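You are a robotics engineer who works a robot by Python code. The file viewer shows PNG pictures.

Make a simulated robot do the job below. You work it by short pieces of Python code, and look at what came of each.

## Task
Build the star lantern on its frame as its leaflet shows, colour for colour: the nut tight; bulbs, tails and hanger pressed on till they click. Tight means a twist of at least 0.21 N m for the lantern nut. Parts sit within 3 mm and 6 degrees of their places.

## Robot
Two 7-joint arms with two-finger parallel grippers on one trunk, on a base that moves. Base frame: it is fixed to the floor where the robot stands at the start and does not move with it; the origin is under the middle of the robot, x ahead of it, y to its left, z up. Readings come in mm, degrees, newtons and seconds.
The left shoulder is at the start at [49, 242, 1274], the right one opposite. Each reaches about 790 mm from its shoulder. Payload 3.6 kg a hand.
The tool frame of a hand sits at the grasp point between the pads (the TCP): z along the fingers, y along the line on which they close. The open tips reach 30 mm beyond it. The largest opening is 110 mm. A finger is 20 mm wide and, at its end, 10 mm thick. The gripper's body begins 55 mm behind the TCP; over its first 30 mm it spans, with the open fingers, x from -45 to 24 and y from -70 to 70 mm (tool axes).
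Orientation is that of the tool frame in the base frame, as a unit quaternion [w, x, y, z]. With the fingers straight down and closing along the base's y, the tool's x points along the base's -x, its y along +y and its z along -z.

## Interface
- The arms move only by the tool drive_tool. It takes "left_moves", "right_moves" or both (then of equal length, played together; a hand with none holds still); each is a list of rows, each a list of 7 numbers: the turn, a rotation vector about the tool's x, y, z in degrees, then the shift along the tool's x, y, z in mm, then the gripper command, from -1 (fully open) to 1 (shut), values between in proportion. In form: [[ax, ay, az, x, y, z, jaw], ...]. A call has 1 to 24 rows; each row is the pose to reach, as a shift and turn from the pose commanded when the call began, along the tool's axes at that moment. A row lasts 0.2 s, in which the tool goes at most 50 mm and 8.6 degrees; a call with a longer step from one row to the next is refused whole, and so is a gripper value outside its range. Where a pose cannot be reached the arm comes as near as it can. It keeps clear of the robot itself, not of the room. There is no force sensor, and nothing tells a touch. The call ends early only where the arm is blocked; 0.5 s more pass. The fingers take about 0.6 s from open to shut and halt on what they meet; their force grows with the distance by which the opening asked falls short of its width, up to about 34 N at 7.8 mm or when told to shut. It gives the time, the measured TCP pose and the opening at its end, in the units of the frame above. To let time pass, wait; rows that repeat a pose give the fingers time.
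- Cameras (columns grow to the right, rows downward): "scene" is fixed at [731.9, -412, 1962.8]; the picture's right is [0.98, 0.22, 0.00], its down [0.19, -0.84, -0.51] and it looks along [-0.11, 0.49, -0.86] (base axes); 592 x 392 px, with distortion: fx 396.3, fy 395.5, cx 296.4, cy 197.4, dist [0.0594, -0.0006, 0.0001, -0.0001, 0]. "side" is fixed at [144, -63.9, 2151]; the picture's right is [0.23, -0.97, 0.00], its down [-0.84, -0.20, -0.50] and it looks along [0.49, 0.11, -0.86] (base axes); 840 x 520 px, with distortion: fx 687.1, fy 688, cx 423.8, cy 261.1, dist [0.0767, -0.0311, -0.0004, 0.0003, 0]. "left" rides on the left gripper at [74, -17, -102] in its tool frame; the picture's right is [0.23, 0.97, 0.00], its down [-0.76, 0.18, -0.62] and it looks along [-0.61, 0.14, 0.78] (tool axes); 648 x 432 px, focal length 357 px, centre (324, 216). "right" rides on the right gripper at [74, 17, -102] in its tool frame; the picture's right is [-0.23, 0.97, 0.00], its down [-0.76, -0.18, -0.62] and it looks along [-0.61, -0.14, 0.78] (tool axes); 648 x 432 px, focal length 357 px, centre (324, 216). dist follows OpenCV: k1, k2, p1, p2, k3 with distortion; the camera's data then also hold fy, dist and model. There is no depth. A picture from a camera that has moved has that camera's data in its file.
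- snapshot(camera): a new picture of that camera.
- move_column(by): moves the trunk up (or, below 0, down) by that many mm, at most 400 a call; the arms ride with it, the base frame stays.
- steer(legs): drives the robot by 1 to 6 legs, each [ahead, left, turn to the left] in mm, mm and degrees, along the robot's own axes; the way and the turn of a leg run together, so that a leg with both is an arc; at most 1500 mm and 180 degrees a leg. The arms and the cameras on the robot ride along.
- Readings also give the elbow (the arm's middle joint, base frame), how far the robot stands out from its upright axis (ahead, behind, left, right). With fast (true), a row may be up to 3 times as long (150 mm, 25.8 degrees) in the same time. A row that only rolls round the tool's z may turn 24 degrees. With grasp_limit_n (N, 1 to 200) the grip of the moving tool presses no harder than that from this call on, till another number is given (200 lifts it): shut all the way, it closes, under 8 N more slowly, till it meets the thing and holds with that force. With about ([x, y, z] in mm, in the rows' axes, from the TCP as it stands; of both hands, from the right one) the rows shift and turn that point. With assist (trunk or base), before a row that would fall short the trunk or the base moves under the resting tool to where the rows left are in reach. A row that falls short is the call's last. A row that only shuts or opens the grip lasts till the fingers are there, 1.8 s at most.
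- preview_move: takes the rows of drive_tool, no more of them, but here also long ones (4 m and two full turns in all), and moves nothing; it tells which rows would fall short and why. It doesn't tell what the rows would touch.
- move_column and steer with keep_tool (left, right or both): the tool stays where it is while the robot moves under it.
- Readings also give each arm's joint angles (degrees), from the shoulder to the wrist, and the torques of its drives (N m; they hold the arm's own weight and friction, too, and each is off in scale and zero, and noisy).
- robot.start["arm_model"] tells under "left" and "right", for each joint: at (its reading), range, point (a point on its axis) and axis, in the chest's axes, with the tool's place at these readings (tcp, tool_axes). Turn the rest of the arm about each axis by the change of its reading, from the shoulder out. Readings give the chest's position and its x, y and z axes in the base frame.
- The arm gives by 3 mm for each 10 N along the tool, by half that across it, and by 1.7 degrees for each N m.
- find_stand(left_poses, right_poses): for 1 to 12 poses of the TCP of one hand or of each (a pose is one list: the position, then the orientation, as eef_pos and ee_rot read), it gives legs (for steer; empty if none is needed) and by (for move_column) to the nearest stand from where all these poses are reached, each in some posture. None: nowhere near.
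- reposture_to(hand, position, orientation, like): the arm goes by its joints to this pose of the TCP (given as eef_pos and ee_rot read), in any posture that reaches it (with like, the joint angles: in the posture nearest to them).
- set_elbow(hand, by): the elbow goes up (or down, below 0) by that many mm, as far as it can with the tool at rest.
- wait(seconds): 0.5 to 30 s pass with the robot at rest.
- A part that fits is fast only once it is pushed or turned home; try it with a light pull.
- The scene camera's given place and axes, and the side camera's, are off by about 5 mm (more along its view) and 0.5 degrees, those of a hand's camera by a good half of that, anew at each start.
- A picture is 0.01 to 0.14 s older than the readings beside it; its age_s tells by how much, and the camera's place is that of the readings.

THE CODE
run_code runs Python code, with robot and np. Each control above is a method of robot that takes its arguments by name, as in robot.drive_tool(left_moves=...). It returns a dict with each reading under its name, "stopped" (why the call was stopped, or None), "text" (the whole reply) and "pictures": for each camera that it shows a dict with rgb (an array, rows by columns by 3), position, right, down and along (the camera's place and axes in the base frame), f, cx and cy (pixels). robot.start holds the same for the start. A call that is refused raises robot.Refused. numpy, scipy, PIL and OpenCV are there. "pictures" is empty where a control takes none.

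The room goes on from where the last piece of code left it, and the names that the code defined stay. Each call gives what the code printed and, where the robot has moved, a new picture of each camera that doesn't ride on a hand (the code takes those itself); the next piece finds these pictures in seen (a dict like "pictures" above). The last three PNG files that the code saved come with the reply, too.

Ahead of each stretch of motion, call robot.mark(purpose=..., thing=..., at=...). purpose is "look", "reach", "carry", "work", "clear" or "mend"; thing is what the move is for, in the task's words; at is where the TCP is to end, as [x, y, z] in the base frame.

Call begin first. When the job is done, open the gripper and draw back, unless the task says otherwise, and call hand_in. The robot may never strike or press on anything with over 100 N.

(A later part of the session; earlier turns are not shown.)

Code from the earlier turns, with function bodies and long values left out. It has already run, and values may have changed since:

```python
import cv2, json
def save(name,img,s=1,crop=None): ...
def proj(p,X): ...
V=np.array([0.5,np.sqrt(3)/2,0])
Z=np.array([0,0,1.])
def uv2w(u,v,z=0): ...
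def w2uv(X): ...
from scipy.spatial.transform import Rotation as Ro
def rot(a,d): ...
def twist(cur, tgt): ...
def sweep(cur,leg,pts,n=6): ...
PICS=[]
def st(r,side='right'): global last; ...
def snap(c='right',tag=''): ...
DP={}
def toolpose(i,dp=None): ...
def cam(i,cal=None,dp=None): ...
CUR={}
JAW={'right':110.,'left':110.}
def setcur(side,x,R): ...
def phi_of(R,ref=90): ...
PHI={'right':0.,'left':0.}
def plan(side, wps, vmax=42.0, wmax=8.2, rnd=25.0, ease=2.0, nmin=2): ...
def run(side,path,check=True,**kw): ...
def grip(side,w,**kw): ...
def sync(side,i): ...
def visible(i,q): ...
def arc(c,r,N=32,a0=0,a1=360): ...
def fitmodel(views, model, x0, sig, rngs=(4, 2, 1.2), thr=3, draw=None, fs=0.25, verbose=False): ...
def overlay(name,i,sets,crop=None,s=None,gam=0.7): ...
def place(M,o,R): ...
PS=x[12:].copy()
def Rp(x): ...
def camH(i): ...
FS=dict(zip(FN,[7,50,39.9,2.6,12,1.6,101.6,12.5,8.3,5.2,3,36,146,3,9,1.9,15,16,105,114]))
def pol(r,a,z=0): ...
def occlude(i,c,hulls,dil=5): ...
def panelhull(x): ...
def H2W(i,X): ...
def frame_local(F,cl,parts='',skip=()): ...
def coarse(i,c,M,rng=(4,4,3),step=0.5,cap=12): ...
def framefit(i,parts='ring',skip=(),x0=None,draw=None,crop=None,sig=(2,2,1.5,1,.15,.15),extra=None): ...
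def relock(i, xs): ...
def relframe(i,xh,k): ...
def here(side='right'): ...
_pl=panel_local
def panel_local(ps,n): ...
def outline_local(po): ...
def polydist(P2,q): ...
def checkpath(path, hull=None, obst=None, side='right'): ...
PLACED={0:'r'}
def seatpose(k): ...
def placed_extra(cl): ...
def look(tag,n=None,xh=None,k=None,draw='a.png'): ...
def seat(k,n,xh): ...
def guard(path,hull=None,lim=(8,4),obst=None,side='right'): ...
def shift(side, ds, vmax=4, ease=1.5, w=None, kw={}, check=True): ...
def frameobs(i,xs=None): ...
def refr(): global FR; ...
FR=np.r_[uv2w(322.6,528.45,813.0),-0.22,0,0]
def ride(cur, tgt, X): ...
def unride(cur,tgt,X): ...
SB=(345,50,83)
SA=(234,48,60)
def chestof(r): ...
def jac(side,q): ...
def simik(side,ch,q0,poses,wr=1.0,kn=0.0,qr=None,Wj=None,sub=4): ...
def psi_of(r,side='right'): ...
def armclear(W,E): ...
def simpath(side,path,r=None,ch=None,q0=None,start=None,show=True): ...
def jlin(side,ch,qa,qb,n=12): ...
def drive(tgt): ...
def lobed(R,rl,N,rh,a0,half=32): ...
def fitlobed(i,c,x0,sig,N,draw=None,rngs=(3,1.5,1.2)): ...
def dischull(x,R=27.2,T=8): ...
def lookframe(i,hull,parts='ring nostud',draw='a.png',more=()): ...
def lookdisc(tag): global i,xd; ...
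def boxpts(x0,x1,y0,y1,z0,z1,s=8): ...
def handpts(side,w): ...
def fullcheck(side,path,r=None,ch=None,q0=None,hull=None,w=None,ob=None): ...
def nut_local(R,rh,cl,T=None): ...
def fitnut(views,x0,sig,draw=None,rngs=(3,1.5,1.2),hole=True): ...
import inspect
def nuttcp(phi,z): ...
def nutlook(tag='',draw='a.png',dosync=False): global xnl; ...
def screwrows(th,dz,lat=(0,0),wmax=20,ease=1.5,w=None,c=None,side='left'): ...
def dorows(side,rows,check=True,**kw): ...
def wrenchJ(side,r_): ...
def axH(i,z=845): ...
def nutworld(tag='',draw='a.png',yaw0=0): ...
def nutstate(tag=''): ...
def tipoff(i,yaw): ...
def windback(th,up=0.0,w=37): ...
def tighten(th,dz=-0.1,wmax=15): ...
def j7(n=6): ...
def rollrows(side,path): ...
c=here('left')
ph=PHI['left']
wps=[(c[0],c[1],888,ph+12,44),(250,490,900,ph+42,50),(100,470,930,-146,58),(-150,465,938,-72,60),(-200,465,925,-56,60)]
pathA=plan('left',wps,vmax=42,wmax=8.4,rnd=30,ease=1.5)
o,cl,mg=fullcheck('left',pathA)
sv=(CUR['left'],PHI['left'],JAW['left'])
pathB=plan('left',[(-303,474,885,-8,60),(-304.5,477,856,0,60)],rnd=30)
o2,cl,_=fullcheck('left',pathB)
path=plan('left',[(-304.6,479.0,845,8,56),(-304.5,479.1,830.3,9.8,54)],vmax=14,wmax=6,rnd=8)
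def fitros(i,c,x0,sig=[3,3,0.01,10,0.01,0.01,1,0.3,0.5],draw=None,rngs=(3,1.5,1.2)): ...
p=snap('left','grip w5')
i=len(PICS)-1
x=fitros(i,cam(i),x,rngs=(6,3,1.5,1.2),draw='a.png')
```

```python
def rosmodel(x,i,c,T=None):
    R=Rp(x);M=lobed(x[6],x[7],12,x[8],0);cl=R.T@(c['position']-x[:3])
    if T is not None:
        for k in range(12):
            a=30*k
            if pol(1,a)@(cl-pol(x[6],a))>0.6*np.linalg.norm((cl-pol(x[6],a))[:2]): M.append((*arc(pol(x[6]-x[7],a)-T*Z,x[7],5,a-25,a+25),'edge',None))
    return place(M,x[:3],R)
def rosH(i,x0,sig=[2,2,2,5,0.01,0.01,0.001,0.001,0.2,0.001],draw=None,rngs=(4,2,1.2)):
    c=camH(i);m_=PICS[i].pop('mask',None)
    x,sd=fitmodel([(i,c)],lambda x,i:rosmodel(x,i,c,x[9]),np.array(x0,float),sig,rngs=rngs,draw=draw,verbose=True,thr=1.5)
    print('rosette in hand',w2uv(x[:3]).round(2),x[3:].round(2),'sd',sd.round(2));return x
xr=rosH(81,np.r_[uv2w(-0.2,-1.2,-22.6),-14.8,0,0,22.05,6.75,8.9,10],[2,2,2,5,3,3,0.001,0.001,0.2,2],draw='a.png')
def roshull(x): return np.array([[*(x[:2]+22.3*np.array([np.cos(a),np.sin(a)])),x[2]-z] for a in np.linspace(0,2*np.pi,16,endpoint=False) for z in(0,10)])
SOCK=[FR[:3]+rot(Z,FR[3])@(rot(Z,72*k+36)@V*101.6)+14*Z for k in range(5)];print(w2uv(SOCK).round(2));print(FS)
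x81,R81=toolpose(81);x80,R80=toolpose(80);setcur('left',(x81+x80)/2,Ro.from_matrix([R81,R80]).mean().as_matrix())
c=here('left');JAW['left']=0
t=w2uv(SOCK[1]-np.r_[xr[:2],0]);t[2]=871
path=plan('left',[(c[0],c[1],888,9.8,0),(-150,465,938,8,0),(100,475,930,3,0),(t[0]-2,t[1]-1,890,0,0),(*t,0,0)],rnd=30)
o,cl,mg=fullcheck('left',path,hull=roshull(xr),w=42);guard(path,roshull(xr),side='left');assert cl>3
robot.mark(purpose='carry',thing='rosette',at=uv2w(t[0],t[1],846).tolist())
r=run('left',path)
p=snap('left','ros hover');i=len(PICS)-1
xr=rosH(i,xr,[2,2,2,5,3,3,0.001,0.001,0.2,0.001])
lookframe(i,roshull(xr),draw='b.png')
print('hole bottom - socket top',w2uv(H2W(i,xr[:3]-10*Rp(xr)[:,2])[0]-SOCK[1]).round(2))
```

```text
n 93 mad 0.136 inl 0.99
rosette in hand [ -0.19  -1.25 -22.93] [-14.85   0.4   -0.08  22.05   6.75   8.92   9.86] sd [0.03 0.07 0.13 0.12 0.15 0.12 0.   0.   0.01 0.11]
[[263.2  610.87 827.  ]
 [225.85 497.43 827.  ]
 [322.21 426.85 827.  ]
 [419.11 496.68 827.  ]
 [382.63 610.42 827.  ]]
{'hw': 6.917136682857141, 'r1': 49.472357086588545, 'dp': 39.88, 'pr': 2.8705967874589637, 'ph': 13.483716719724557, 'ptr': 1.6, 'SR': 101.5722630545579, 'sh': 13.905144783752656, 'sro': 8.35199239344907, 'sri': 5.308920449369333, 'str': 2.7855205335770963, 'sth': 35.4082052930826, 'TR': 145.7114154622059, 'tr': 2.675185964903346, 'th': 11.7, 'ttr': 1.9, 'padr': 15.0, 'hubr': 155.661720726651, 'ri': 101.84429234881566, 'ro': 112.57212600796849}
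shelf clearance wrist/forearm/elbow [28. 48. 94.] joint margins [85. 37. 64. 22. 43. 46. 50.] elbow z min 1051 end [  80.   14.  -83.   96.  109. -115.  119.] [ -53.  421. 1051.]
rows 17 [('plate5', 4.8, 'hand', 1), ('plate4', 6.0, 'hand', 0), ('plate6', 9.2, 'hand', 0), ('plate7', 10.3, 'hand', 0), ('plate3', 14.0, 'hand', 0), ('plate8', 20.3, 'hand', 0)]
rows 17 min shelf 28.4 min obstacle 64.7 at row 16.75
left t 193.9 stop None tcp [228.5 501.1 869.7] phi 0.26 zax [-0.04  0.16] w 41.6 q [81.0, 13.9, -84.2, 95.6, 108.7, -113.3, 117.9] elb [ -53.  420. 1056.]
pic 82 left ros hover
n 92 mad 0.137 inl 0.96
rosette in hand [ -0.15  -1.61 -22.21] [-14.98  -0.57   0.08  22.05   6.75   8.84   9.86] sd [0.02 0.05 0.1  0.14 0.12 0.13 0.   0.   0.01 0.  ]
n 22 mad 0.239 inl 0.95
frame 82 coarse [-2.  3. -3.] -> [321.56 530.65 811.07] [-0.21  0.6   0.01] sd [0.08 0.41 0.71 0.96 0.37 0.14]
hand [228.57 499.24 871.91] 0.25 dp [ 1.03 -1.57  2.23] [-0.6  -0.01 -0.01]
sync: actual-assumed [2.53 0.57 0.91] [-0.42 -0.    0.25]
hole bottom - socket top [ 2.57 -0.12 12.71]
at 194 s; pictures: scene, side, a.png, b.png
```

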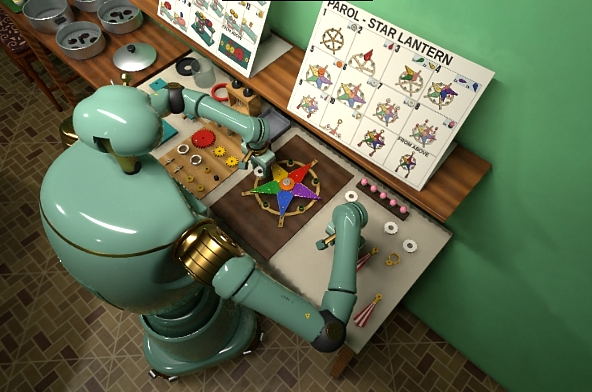

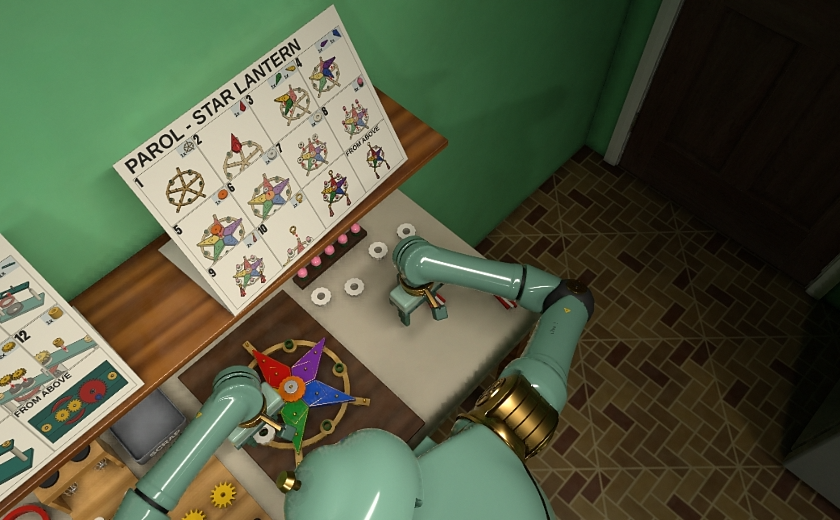

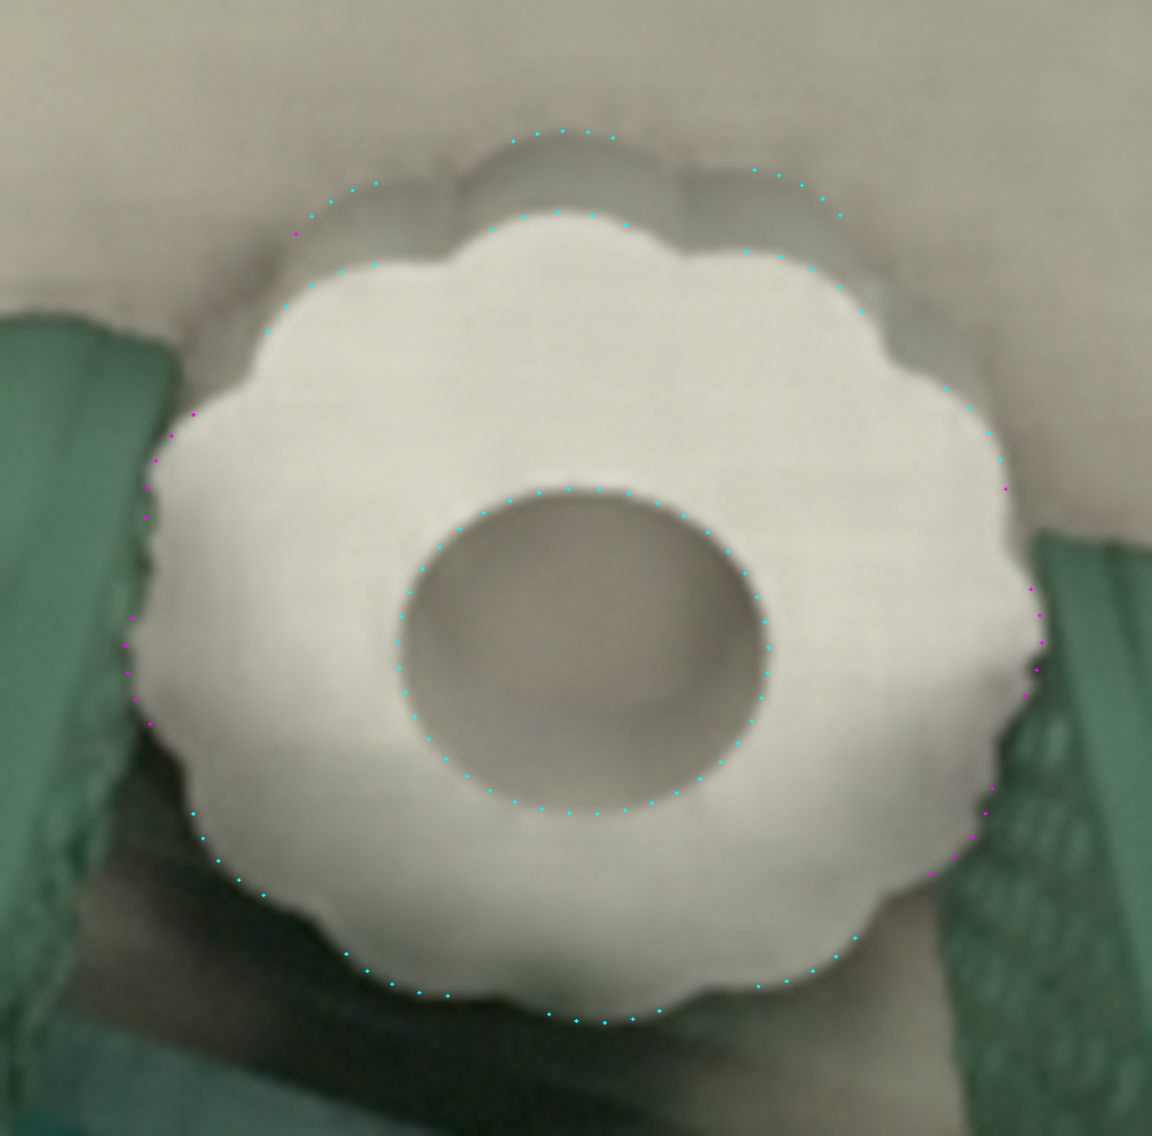

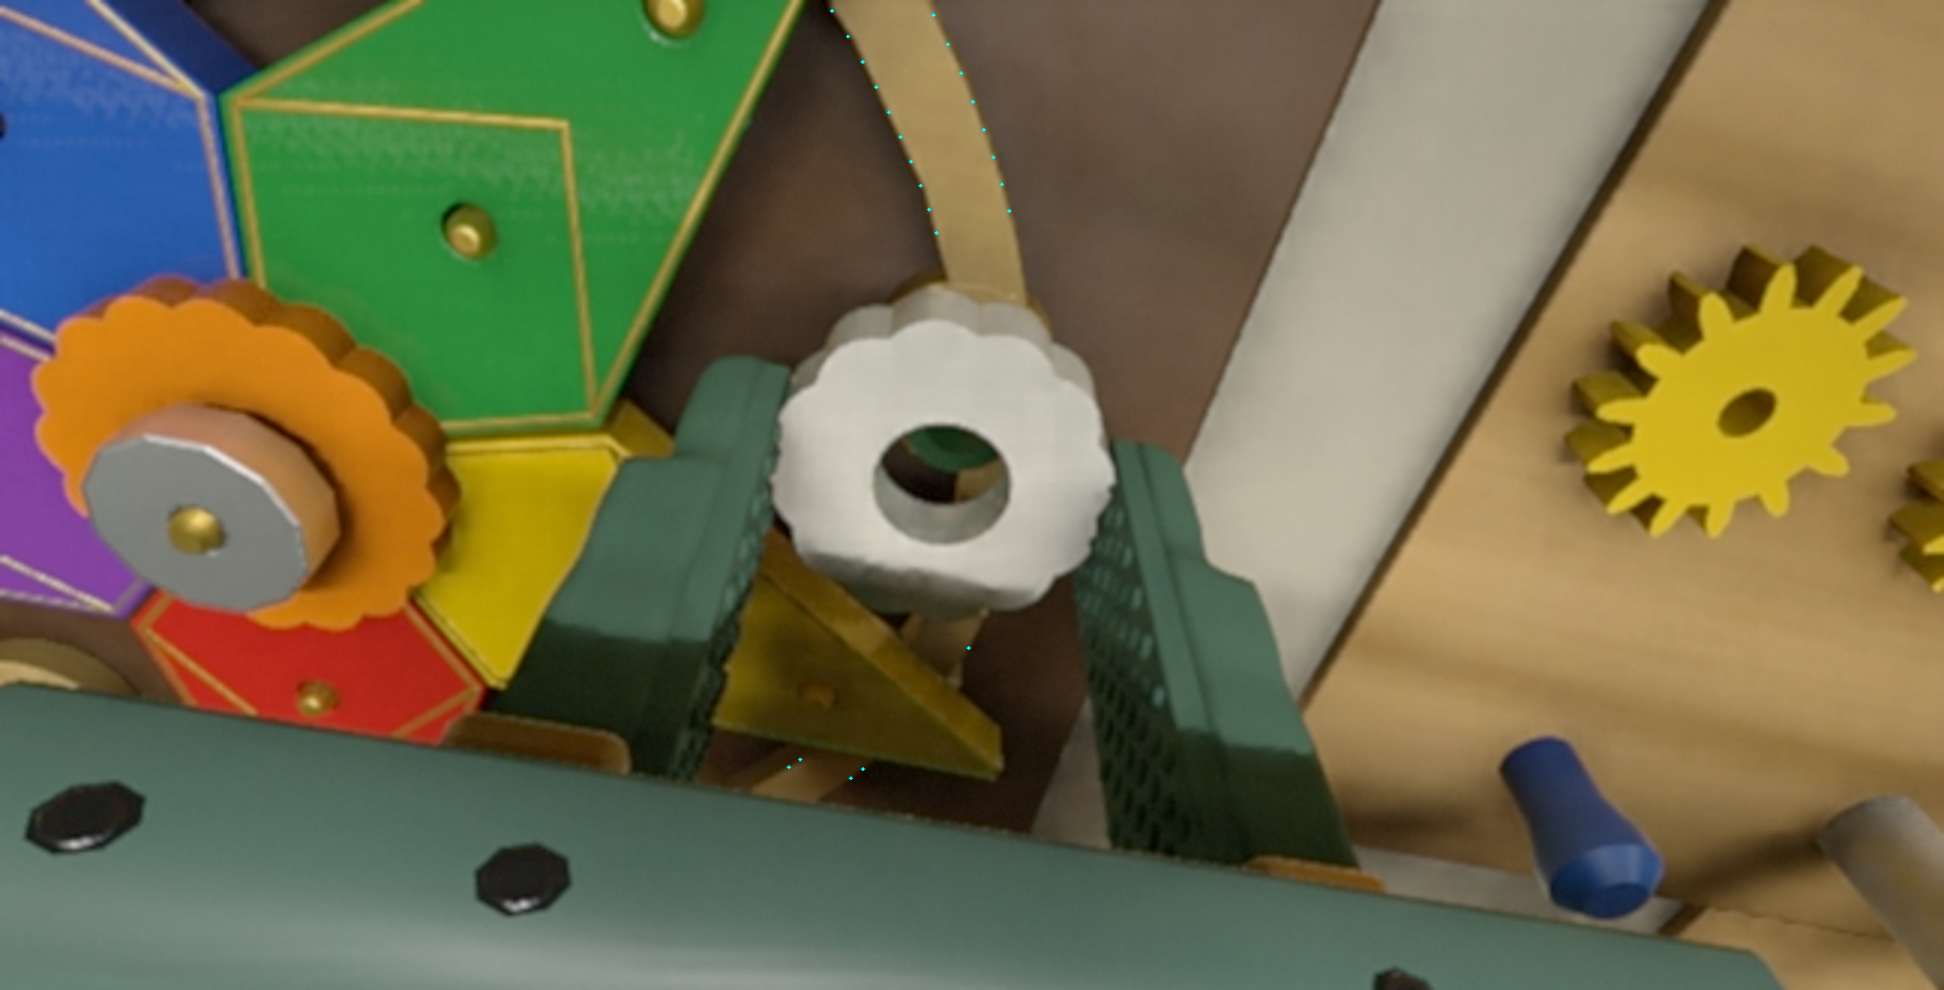

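```python
print(PS)
def inpoly(q,X,c,dil=2.0):
    h=cv2.convexHull(np.float32(np.clip(proj(c,X),-3000,3000)))
    return np.array([cv2.pointPolygonTest(h,(float(a[0]),float(a[1])),True)>-dil for a in q])
def ring(c,r,z,n=24): return np.array([[c[0]+r*np.cos(a),c[1]+r*np.sin(a),z] for a in np.linspace(0,2*np.pi,n,endpoint=False)])
def cylh(c,r,z0,z1): return np.vstack([ring(c,r,z0),ring(c,r,z1)])
PAN={}
good=[47,48,49,50,51,53,54,55,57,58,59,60,61,62,63,64,65,66,67,68,69,70,71,77]
for k,nm in PLACED.items():
    x0=seatpose(k);views=[]
    for i in good:
        c=cam(i);occlude(i,c,[cylh(FR,27.5,825,833),cylh(FR,15,833,860)],dil=7);views.append((i,c))
    m=lambda x,i:place([a for a in _pl(PS,nm) if a[2]=='ridge'],x[:3],Rp(x))
    x,sd=fitmodel(views,m,x0,[0.5,0.5,0.5,0.5,0.3,0.3],rngs=(1.5,1.2),verbose=True)
    PAN[k]=x;print(k,nm,w2uv(x[:3]-x0[:3]).round(2),(x-x0)[3:].round(2),sd.round(2))
```

```text
[-35.36606981   8.07310344  -8.77437196  26.875499    76.58555626
   0.83612132  19.94104651   0.           3.39437559  39.85472661]
n 1944 mad 0.319 inl 0.9
0 r [-0.33 -0.21  0.25] [ 0.01 -0.02  0.29] [0.01 0.01 0.02 0.02 0.03 0.05]
n 1152 mad 0.647 inl 0.66
1 y [-0.08 -0.29  0.28] [ 0.37 -1.37  0.16] [0.03 0.04 0.06 0.07 0.17 0.16]
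n 1875 mad 0.372 inl 0.86
2 g [ 0.25 -0.71 -0.15] [-0.11  0.05  0.11] [0.02 0.01 0.03 0.02 0.06 0.05]
n 1433 mad 0.544 inl 0.8
4 p [-0.26 -0.14 -0.07] [-0.11 -0.52  0.13] [0.02 0.02 0.04 0.04 0.14 0.09]
n 1242 mad 0.561 inl 0.71
3 b [-0.12 -0.28 -0.11] [ 0.3 -0.6 -0.1] [0.02 0.03 0.04 0.06 0.13 0.11]
at 194 s; pictures: none, as the robot has not moved
```

```python
RF=Rp(FR)
PANL={k:(RF.T@(x[:3]-FR[:3]),RF.T@Rp(x)) for k,x in PAN.items()}
PANL[1]=(PANL[1][0],rot(Z,72+0.3))
ROS={};BULB={};OTHER=[]   # placed rosettes: k->yaw ; bulbs ; other hulls (world)
def star_local(cl,parts=''):
    out=frame_local(FS,cl,'ring nostud',tuple(PLACED))
    for k,nm in PLACED.items():
        if nm!='y' or 'yellow' in parts: out+=place([a for a in _pl(PS,nm) if a[2]=='ridge'],*PANL[k])
        for r_ in(FS['r1'],FS['r1']+FS['dp']): out.append((*arc(pol(r_,72*k,FS['ph']),1.75,10),'edge',None))
    for k in range(5):
        c=pol(FS['SR'],72*k+36)
    for k,x in ROS.items():
        out+=place(lobed(x[6],x[7],12,x[8],0)[1:],RF.T@(x[:3]-FR[:3]),RF.T@Rp(x))
    return out
def hidden(i,c,X,held=(),see=None):
    q=proj(c,X);h=~visible(i,q)
    occ=[(panelhull(seatpose(k)),824.3) for k in PLACED]+[(cylh(FR,27.5,825,833),832),(cylh(FR,14.5,833,849),850)]
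    occ+=[(cylh(x,22.3,813,823),822.3) for x in ROS.values()]+[(cylh(s,8.5,813,827),813.2) for s in SOCK]
    occ+=[(cylh(SOCK[k],12,827,862),870) for k in BULB]+[(H,H[:,2].max()-0.5) for H in OTHER]
    for H,zt in occ:
        k=(~h)&(X[:,2]<zt)
        if k.any(): h[k]|=inpoly(q[k],H,c,2.0)
    for H in held:
        k=~h;a=inpoly(q[k],H,c,3.0)
        if see is not None:
            s=np.ones(k.sum(),bool)
            for S_ in see: s&=inpoly(q[k],S_,c,-1.5)
            a&=~s
        h[k]|=a
    return h
def starfit(i,held=(),see=None,draw='a.png',crop=None,tilt=0.15,parts='',rng=(4,4,3),docoarse=True,extra=None):
    PICS[i].pop('mask',None)
    for it in range(2):
        c=cam(i);M=star_local(RF.T@(c['position']-FR[:3]),parts)+(extra or [])
        W=place(M,FR[:3],RF);hs=[H2W(i,H) for H in held];ss=None if see is None else [H2W(i,H) for H in see]
        hid=hidden(i,c,np.vstack([m[0] for m in W]),hs,ss);M2=[];n=0
        for m in M:
            k=~hid[n:n+len(m[0])];n+=len(m[0])
            if k.any(): M2.append((m[0][k],m[1][k],m[2],m[3]))
        x1=FR.copy()
        if it==0 and docoarse:
            E=[m for m in M2 if m[2]=='edge']
            for m in M2:
                if m[2]=='ridge':
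                    nn=np.cross(m[1],Z);E+=[(m[0]+s*0.55*nn,m[1],'edge',None) for s in(-1,1)]
            d,sc=coarse(i,c,place(E,FR[:3],RF),rng=rng);x1[:3]+=d
        x,sd=fitmodel([(i,c)],lambda x,i:place(M2,x[:3],Rp(x)),x1,(2,2,1.5,1,tilt,tilt),rngs=(2,1.5,1.2) if it==0 else (1.5,1.2),verbose=it==1,fs=0.25) if it==0 else \
             fitmodel([(i,c)],lambda x,i:place(M2,x[:3],Rp(x)),x1,(2,2,1.5,1,0.01,0.01),rngs=(1.5,1.2),verbose=True)
        if draw and it==1:
            q=proj(c,np.vstack([a[0] for a in place(M2,x[:3],Rp(x))]));overlay(draw,i,[(q,(0,255,255))],crop=crop or [0,0,648,330],s=None if crop else 3)
        if it==0:
            import io,contextlib
            with contextlib.redirect_stdout(io.StringIO()): relock(i,x)
            print('sd',sd.round(2))
        else: relock(i,x)
def rossee(x): return [x[:3]+(ring([0,0],x[8],z))@Rp(x).T for z in(0,-10)]
DP.pop(82,None)
starfit(82,[roshull(xr)],rossee(xr))
print('hole bottom - socket top',w2uv(H2W(82,xr[:3]-10*Rp(xr)[:,2])[0]-SOCK[1]).round(2))
for i in (57,62,64,68):
    sv_=DP.pop(i);starfit(i,draw=None);print(i,w2uv(sv_[:3]).round(2),w2uv(sv_[3:]).round(2));DP[i]=sv_
```

```text
sd [0.03 0.03 0.05 0.02 0.04 0.05]
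n 219 mad 0.284 inl 0.84
hand [228.15 498.52 869.53] 0.98 dp [ 0.6  -2.29 -0.15] [-0.03 -0.28  0.72]
hole bottom - socket top [ 2.31 -0.52 10.31]
sd [0.02 0.02 0.03 0.02 0.04 0.04]
n 521 mad 0.371 inl 0.82
hand [322.22 527.24 870.11] 40.51 dp [ 0.77 -0.92 -1.01] [ 0.12 -0.2   0.16]
57 [ 1.12 -0.34 -1.02] [-0.18 -0.07  0.36]
sd [0.01 0.01 0.02 0.01 0.02 0.03]
n 609 mad 0.3 inl 0.89
hand [323.21 528.6  866.61] 50.71 dp [ 2.26 -1.06 -0.01] [-0.05 -0.09  0.22]
62 [ 2.14 -1.23 -0.07] [ 0.03 -0.19  0.19]
sd [0.01 0.01 0.02 0.01 0.02 0.03]
n 615 mad 0.294 inl 0.87
hand [322.84 527.42 867.79] 50.47 dp [ 2.03 -0.36 -0.32] [ 0.   -0.01  0.32]
64 [ 1.99 -0.6  -0.36] [ 0.11 -0.06  0.27]
sd [0.01 0.01 0.02 0.01 0.02 0.03]
n 611 mad 0.294 inl 0.88
hand [323.17 528.47 865.66] 50.87 dp [ 1.46 -0.32 -0.52] [-0.01 -0.05  0.38]
68 [ 1.45 -0.39 -0.55] [ 0.02 -0.09  0.36]
at 194 s; pictures: a.png
```

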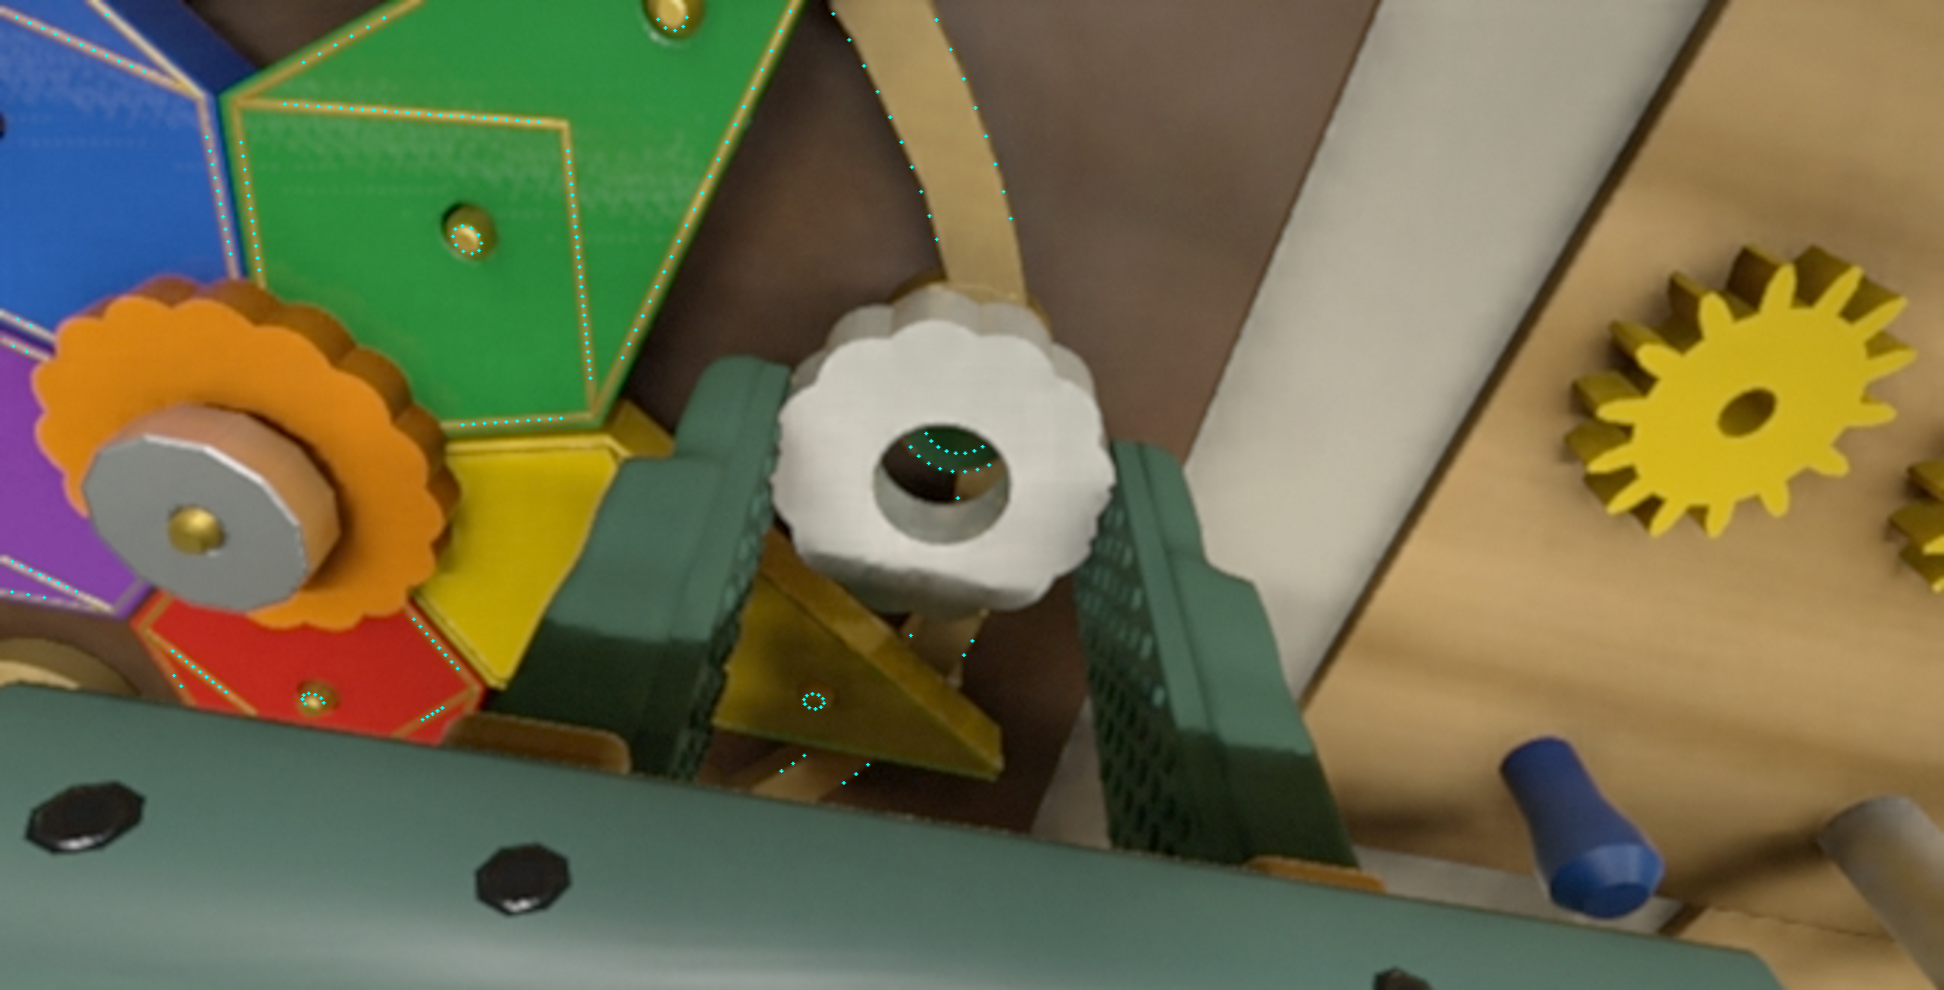

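```python
xr=rosH(82,np.r_[xr[:2],-22.6,xr[3],0,0,xr[6:]],[2,2,0.001,5,0.01,0.01,0.3,0.001,0.2,0.001])
sync('left',82)
def rosoff(i,x,k): return w2uv(H2W(i,x[:3]-10*Rp(x)[:,2])[0]-SOCK[k])
d=rosoff(82,xr,1);print(d)
r=shift('left',[[-d[0],-d[1],-d[2]*0.6],[-d[0],-d[1],-d[2]+1.5]],vmax=4)
p=snap('left','ros near');i=len(PICS)-1
starfit(i,[roshull(xr)],rossee(xr),crop=[240,80,390,220]);sync('left',i);d=rosoff(i,xr,1);print(d)
```

```text
n 94 mad 0.144 inl 0.94
rosette in hand [ -0.18  -1.4  -22.6 ] [-15.03  -0.    -0.    22.06   6.75   8.84   9.86] sd [0.01 0.01 0.   0.14 0.01 0.01 0.01 0.   0.01 0.  ]
sync: actual-assumed [-0.43 -0.72 -2.38] [ 0.57 -0.27  0.73]
[ 2.29668196 -0.2176733   9.92490723]
left t 195.1 stop None tcp [224.2 500.  862.2] phi 0.26 zax [-0.04  0.16] w 41.6 q [79.9, 14.5, -84.4, 95.7, 107.3, -112.6, 117.0] elb [ -53.  421. 1051.]
pic 83 left ros near
sd [0.02 0.02 0.04 0.02 0.04 0.04]
n 186 mad 0.161 inl 0.88
hand [224.71 497.96 861.12] 0.99 dp [ 1.32 -2.22 -0.12] [ 0.46 -0.39  0.7 ]
sync: actual-assumed [-1.14 -0.78  0.02] [ 0.45 -0.09  0.02]
[-1.08619242 -0.52438691  1.50936294]
at 195 s; pictures: scene, side, a.png
```

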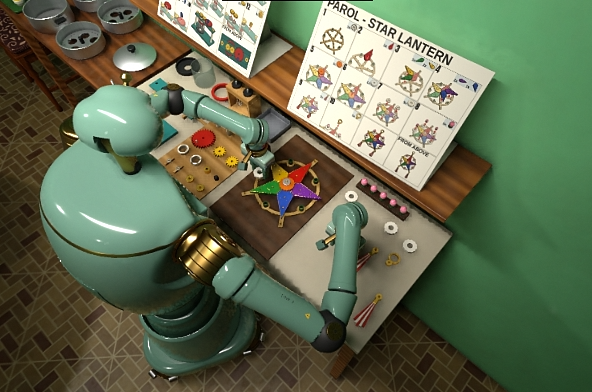

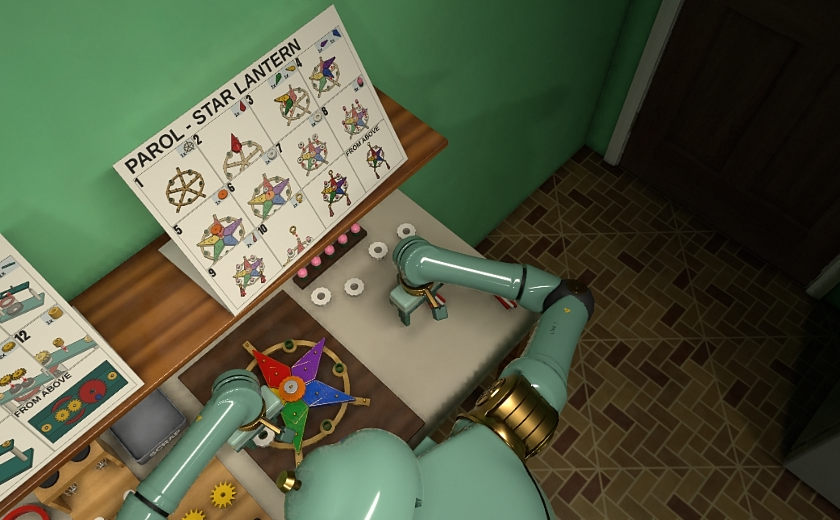

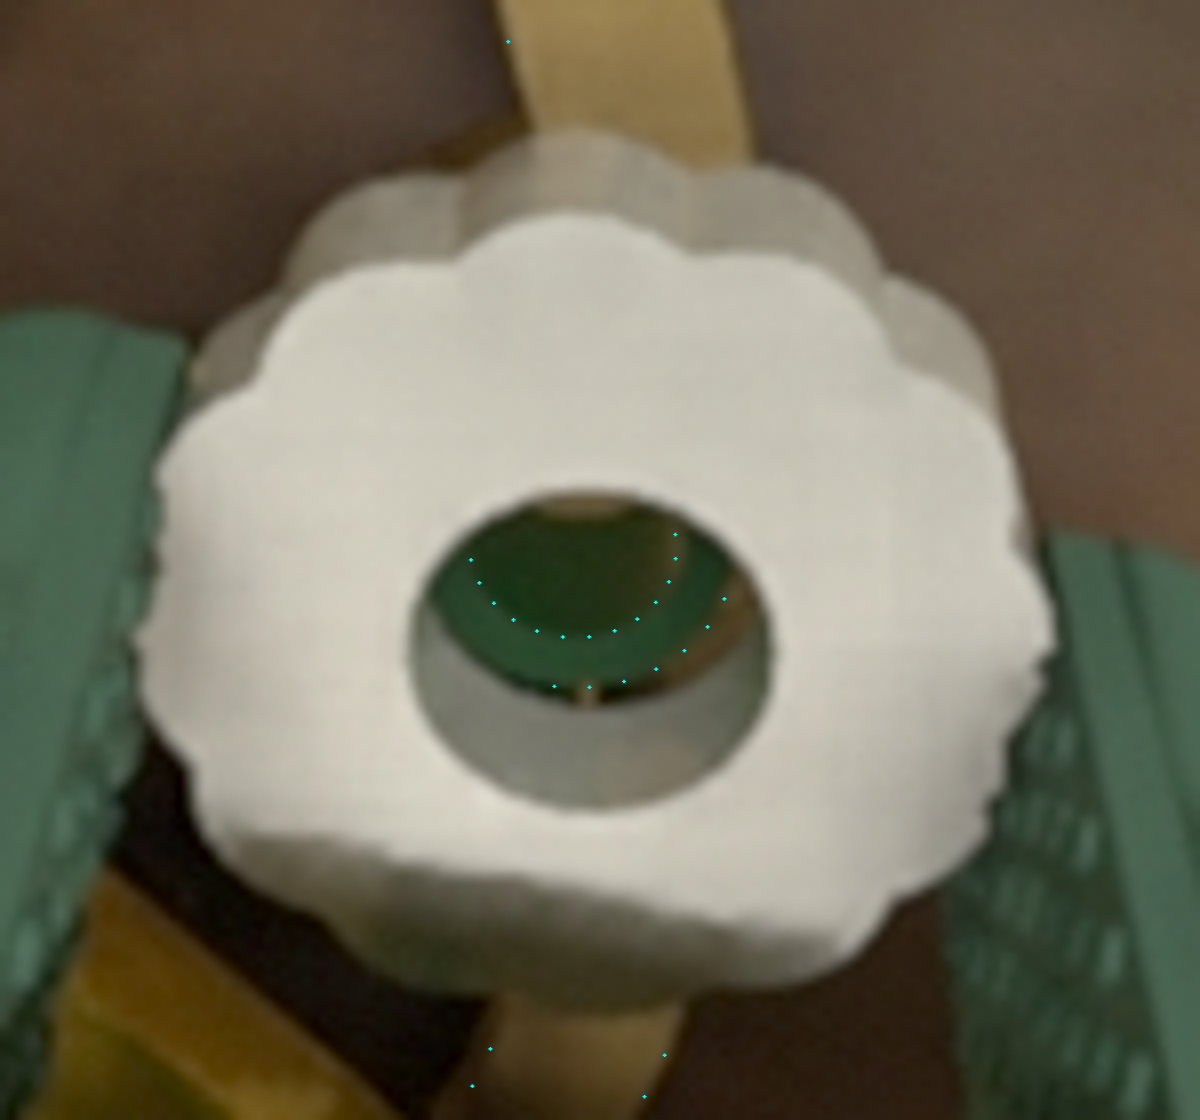

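```python
r=shift('left',[[1.15,0.55,-0.3],[1.15,0.55,-3.5]],vmax=1.5)
def roslook(side,x,k,tag='',crop=None,draw='a.png'):
    p=snap(side,tag);i=len(PICS)-1
    starfit(i,[roshull(x)],rossee(x),crop=crop or ([240,80,390,220] if side=='left' else [258,80,408,220]),draw=draw);d=rosoff(i,x,k)
    xx,R=toolpose(i);print('offset',d.round(2),'actual-cmd',w2uv(xx-CUR[side][0]).round(2),last[side+'_joint torques']);return i,d
i,d=roslook('left',xr,1)
```

```text
left t 196.3 stop None tcp [225.6 502.3 858.2] phi 0.26 zax [-0.04  0.16] w 41.6 q [79.5, 14.2, -84.4, 95.1, 106.6, -112.3, 116.5] elb [ -55.  420. 1050.]
pic 84 left 
sd [0.02 0.02 0.03 0.02 0.04 0.03]
n 180 mad 0.184 inl 0.89
hand [225.45 498.92 857.52] 0.98 dp [ 0.47 -2.88 -0.93] [ 0.43 -0.37  0.69]
offset [-0.35  0.45 -2.09] actual-cmd [-0.41  0.41 -0.1 ] [14.36, -1.9, 5.75, 2.28, -0.11, 0.21, 0.0]
at 196 s; pictures: scene, side, a.png
```

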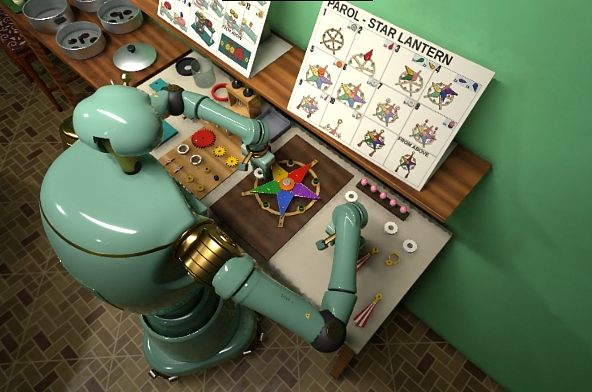

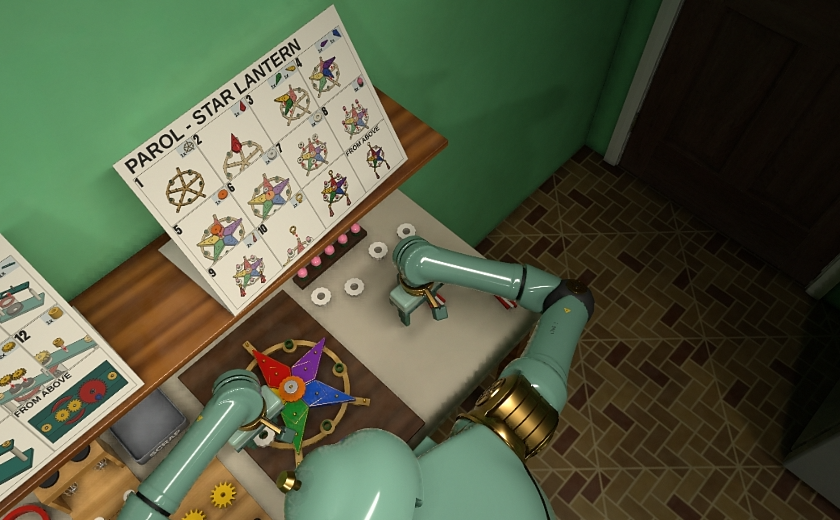

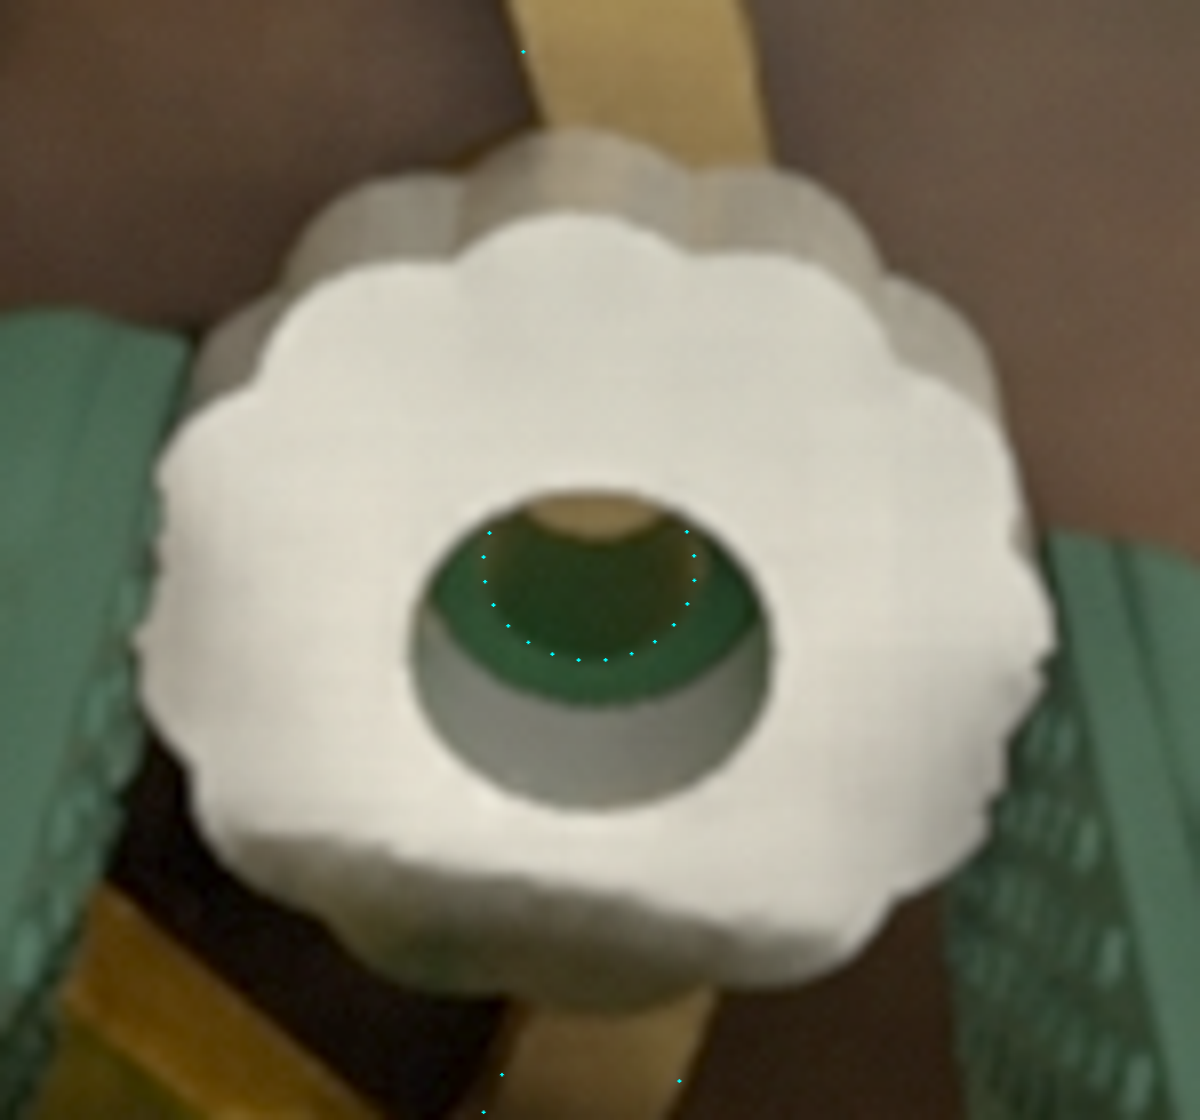

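```python
r=shift('left',[[0.15,-0.2,-12.2]],vmax=4)
i,d=roslook('left',xr,1)
```

```text
left t 197.7 stop None tcp [224.9 500.3 846. ] phi 0.26 zax [-0.04  0.16] w 41.6 q [78.1, 14.0, -84.8, 94.3, 104.6, -111.2, 115.5] elb [ -53.  420. 1042.]
pic 85 left 
sd [0.03 0.04 0.07 0.03 0.1  0.05]
n 174 mad 0.286 inl 0.9
hand [226.3  498.5  845.77] 0.82 dp [ 1.92 -1.62 -0.  ] [ 0.01 -0.05  0.57]
offset [  0.33  -0.22 -13.83] actual-cmd [0.29 0.19 0.35] [13.75, -1.71, 5.67, 2.27, -0.1, 0.18, -0.04]
at 198 s; pictures: scene, side, a.png
```

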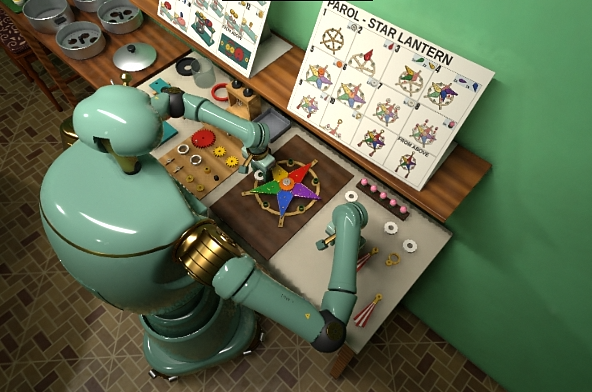

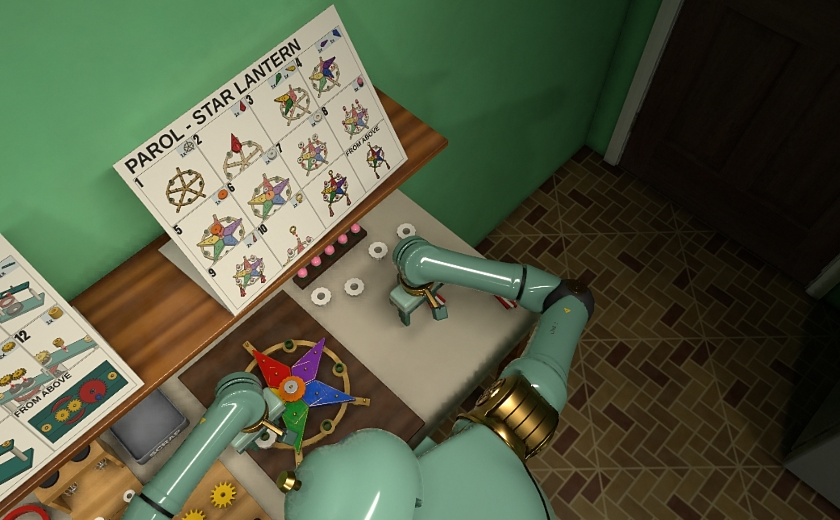

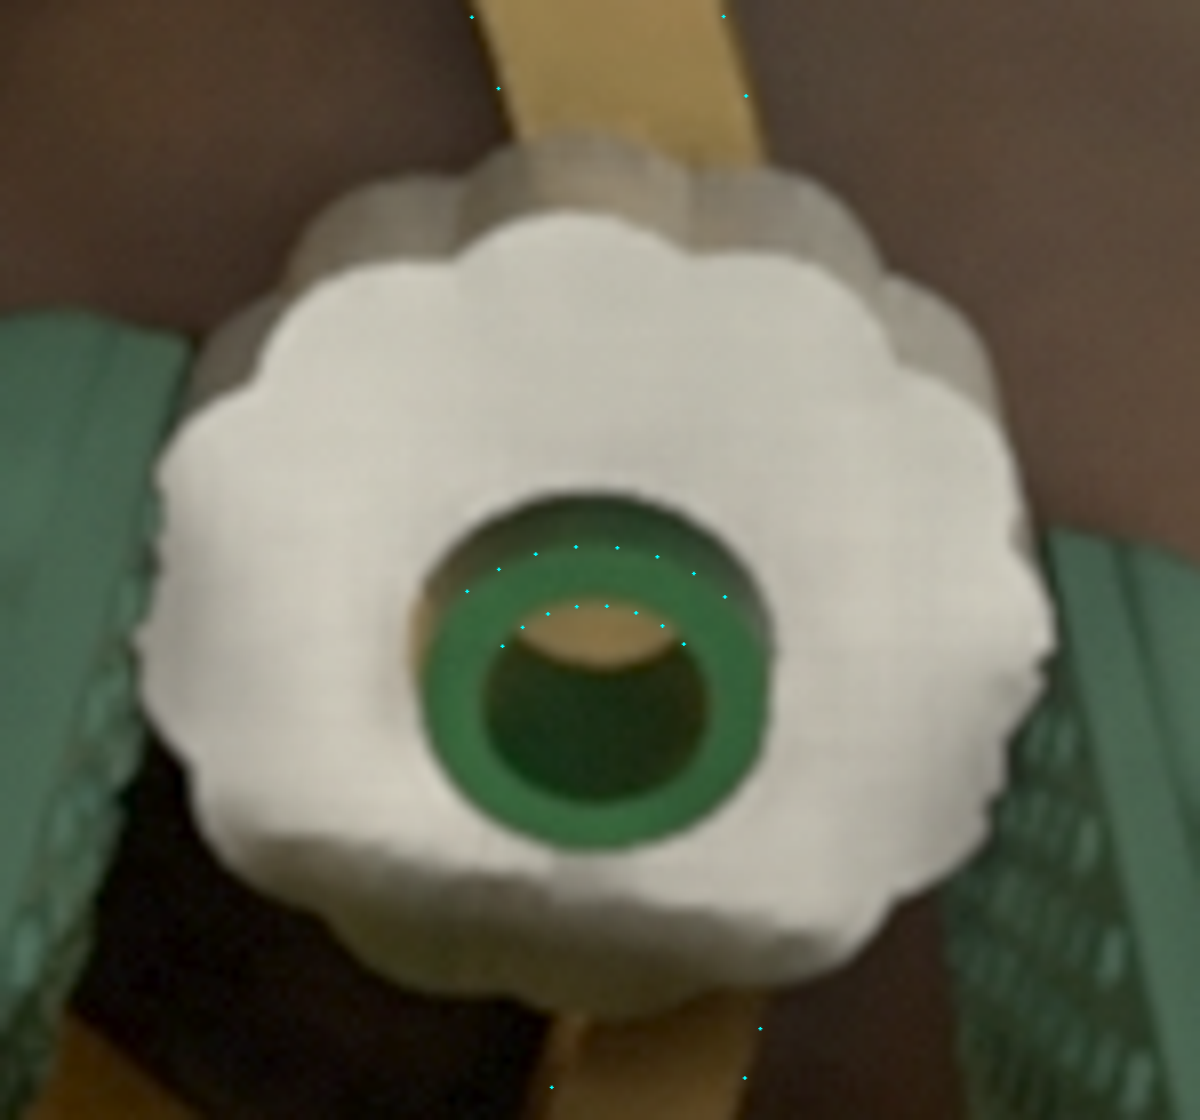

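```python
xw=fitros(85,cam(85),np.r_[H2W(85,xr[:3])[0],xr[3]+0.8,0,0,22.05,6.75,8.85],[1,1,0.5,5,0.01,0.01,0.001,0.001,0.1]) if PICS[85].pop('mask',None) is None or True else None
ROS[1]=xw.copy();ROS[1][2]=823
sync('left',85);c=here('left');JAW['left']=52
for tgt in[(20,400,900,10),(0,420,905,10),(-30,400,900,10)]:
    path=plan('left',[(c[0],c[1],880,1,52),(*tgt,52)],rnd=25)
    o,cl,mg=fullcheck('left',path)
    sweep(last['robot x, y, heading'],twist(last['robot x, y, heading'],SB_) if 'SB_' in globals() else twist(last['robot x, y, heading'],SB),[uv2w(*tgt[:3]),uv2w(*o[-1][1]),CUR['right'][0]],n=3)
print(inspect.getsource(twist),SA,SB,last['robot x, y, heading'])
```

```text
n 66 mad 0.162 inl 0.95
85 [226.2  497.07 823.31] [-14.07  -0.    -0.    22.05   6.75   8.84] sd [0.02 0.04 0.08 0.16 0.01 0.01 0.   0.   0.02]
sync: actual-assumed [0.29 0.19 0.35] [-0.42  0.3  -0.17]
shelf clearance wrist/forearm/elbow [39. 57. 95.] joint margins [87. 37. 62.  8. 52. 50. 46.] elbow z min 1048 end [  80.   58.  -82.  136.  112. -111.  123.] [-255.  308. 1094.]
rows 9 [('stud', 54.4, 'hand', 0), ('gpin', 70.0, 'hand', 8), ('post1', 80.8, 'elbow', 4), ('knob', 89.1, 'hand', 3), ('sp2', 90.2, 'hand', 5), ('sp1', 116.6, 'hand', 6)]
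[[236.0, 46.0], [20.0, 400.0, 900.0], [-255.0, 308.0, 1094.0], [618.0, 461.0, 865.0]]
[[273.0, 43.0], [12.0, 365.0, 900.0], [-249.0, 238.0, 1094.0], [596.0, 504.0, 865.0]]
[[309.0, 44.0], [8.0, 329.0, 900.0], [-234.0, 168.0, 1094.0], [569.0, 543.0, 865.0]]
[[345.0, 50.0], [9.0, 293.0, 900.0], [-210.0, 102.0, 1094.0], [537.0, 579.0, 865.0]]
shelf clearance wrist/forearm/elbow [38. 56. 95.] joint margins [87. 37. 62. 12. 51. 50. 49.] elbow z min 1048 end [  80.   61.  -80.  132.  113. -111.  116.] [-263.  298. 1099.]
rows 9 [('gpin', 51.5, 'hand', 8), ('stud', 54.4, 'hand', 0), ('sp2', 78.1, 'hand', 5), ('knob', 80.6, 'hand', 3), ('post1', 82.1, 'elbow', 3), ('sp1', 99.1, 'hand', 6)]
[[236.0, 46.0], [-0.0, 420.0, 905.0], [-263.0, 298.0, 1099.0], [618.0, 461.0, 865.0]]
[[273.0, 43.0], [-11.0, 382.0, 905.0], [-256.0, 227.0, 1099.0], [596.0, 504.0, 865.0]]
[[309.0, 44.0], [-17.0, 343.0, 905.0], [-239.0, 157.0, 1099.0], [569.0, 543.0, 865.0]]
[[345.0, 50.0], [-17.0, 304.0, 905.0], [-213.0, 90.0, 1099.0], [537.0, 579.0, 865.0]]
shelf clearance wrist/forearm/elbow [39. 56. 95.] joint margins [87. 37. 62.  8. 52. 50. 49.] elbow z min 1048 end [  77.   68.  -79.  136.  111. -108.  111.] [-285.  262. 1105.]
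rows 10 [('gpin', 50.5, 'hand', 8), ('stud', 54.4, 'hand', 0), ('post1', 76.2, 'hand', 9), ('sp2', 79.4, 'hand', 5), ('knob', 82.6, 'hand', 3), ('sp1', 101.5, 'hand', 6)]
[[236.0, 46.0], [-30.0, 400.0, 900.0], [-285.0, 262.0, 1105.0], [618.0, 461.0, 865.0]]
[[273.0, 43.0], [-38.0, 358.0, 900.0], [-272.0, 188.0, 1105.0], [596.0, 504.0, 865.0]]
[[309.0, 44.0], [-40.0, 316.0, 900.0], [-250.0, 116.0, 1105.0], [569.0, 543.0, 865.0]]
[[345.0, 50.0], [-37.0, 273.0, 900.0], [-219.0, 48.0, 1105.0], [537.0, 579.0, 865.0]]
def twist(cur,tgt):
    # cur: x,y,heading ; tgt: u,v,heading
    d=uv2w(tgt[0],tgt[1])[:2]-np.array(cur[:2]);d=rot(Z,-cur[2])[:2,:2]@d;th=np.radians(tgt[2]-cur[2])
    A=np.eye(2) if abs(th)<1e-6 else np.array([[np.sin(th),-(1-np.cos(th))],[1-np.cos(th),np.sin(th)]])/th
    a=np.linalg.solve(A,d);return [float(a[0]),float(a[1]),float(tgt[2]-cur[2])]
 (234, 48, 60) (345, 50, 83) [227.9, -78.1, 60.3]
at 198 s; pictures: none, as the robot has not moved
```

```python
JAW['left']=0
robot.mark(purpose='clear',thing='rosette',at=uv2w(0,420,905).tolist())
r=grip('left',52)
p=snap('left','ros1 released');i=len(PICS)-1
path=plan('left',[(c[0],c[1],880,1,52),(0,420,905,10,52)],rnd=25)
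r=run('left',path)
robot.mark(purpose='reach',thing='rosette',at=uv2w(537,579,865).tolist())
r=drive(SB)
p=snap('right','B again');save('a.png',p['rgb'],2)
save('b.png',PICS[i]['rgb'],2)
```

```text
left t 198.4 stop None tcp [224.9 500.6 845.7] phi 0.26 zax [-0.04  0.16] w 51.4 q [78.0, 14.0, -84.7, 94.3, 104.5, -111.1, 115.4] elb [ -53.  420. 1042.]
pic 86 left ros1 released
left t 200.4 stop None tcp [ -3.1 424.9 906.2] phi 9.06 zax [-0.1   0.05] w 51.4 q [80.6, 60.7, -80.6, 131.5, 113.4, -110.2, 114.8] elb [-262.  298. 1098.]
right t 202.0 stop None tcp [537.2 579.3 865.2] phi 19.7 zax [0.19 0.18] w 60.5 q [30.3, 63.5, -24.0, 115.1, 109.0, -122.7, 78.7] elb [ 756.  393. 1023.]
left t 202.0 stop None tcp [-22.4 308.3 906.1] phi 31.78 zax [-0.17 -0.19] w 51.4 q [80.7, 60.6, -80.7, 131.4, 113.6, -110.4, 115.0] elb [-217.   93. 1102.]
base [345.7  50.5] 82.4 chest [ 319.9  108.5 1158.6] [0.022 0.173 0.985] [-271.0, 492.0] [466.0, 320.0, 564.0, 593.0]
pic 87 right B again
at 202 s; pictures: scene, side, a.png, b.png
```

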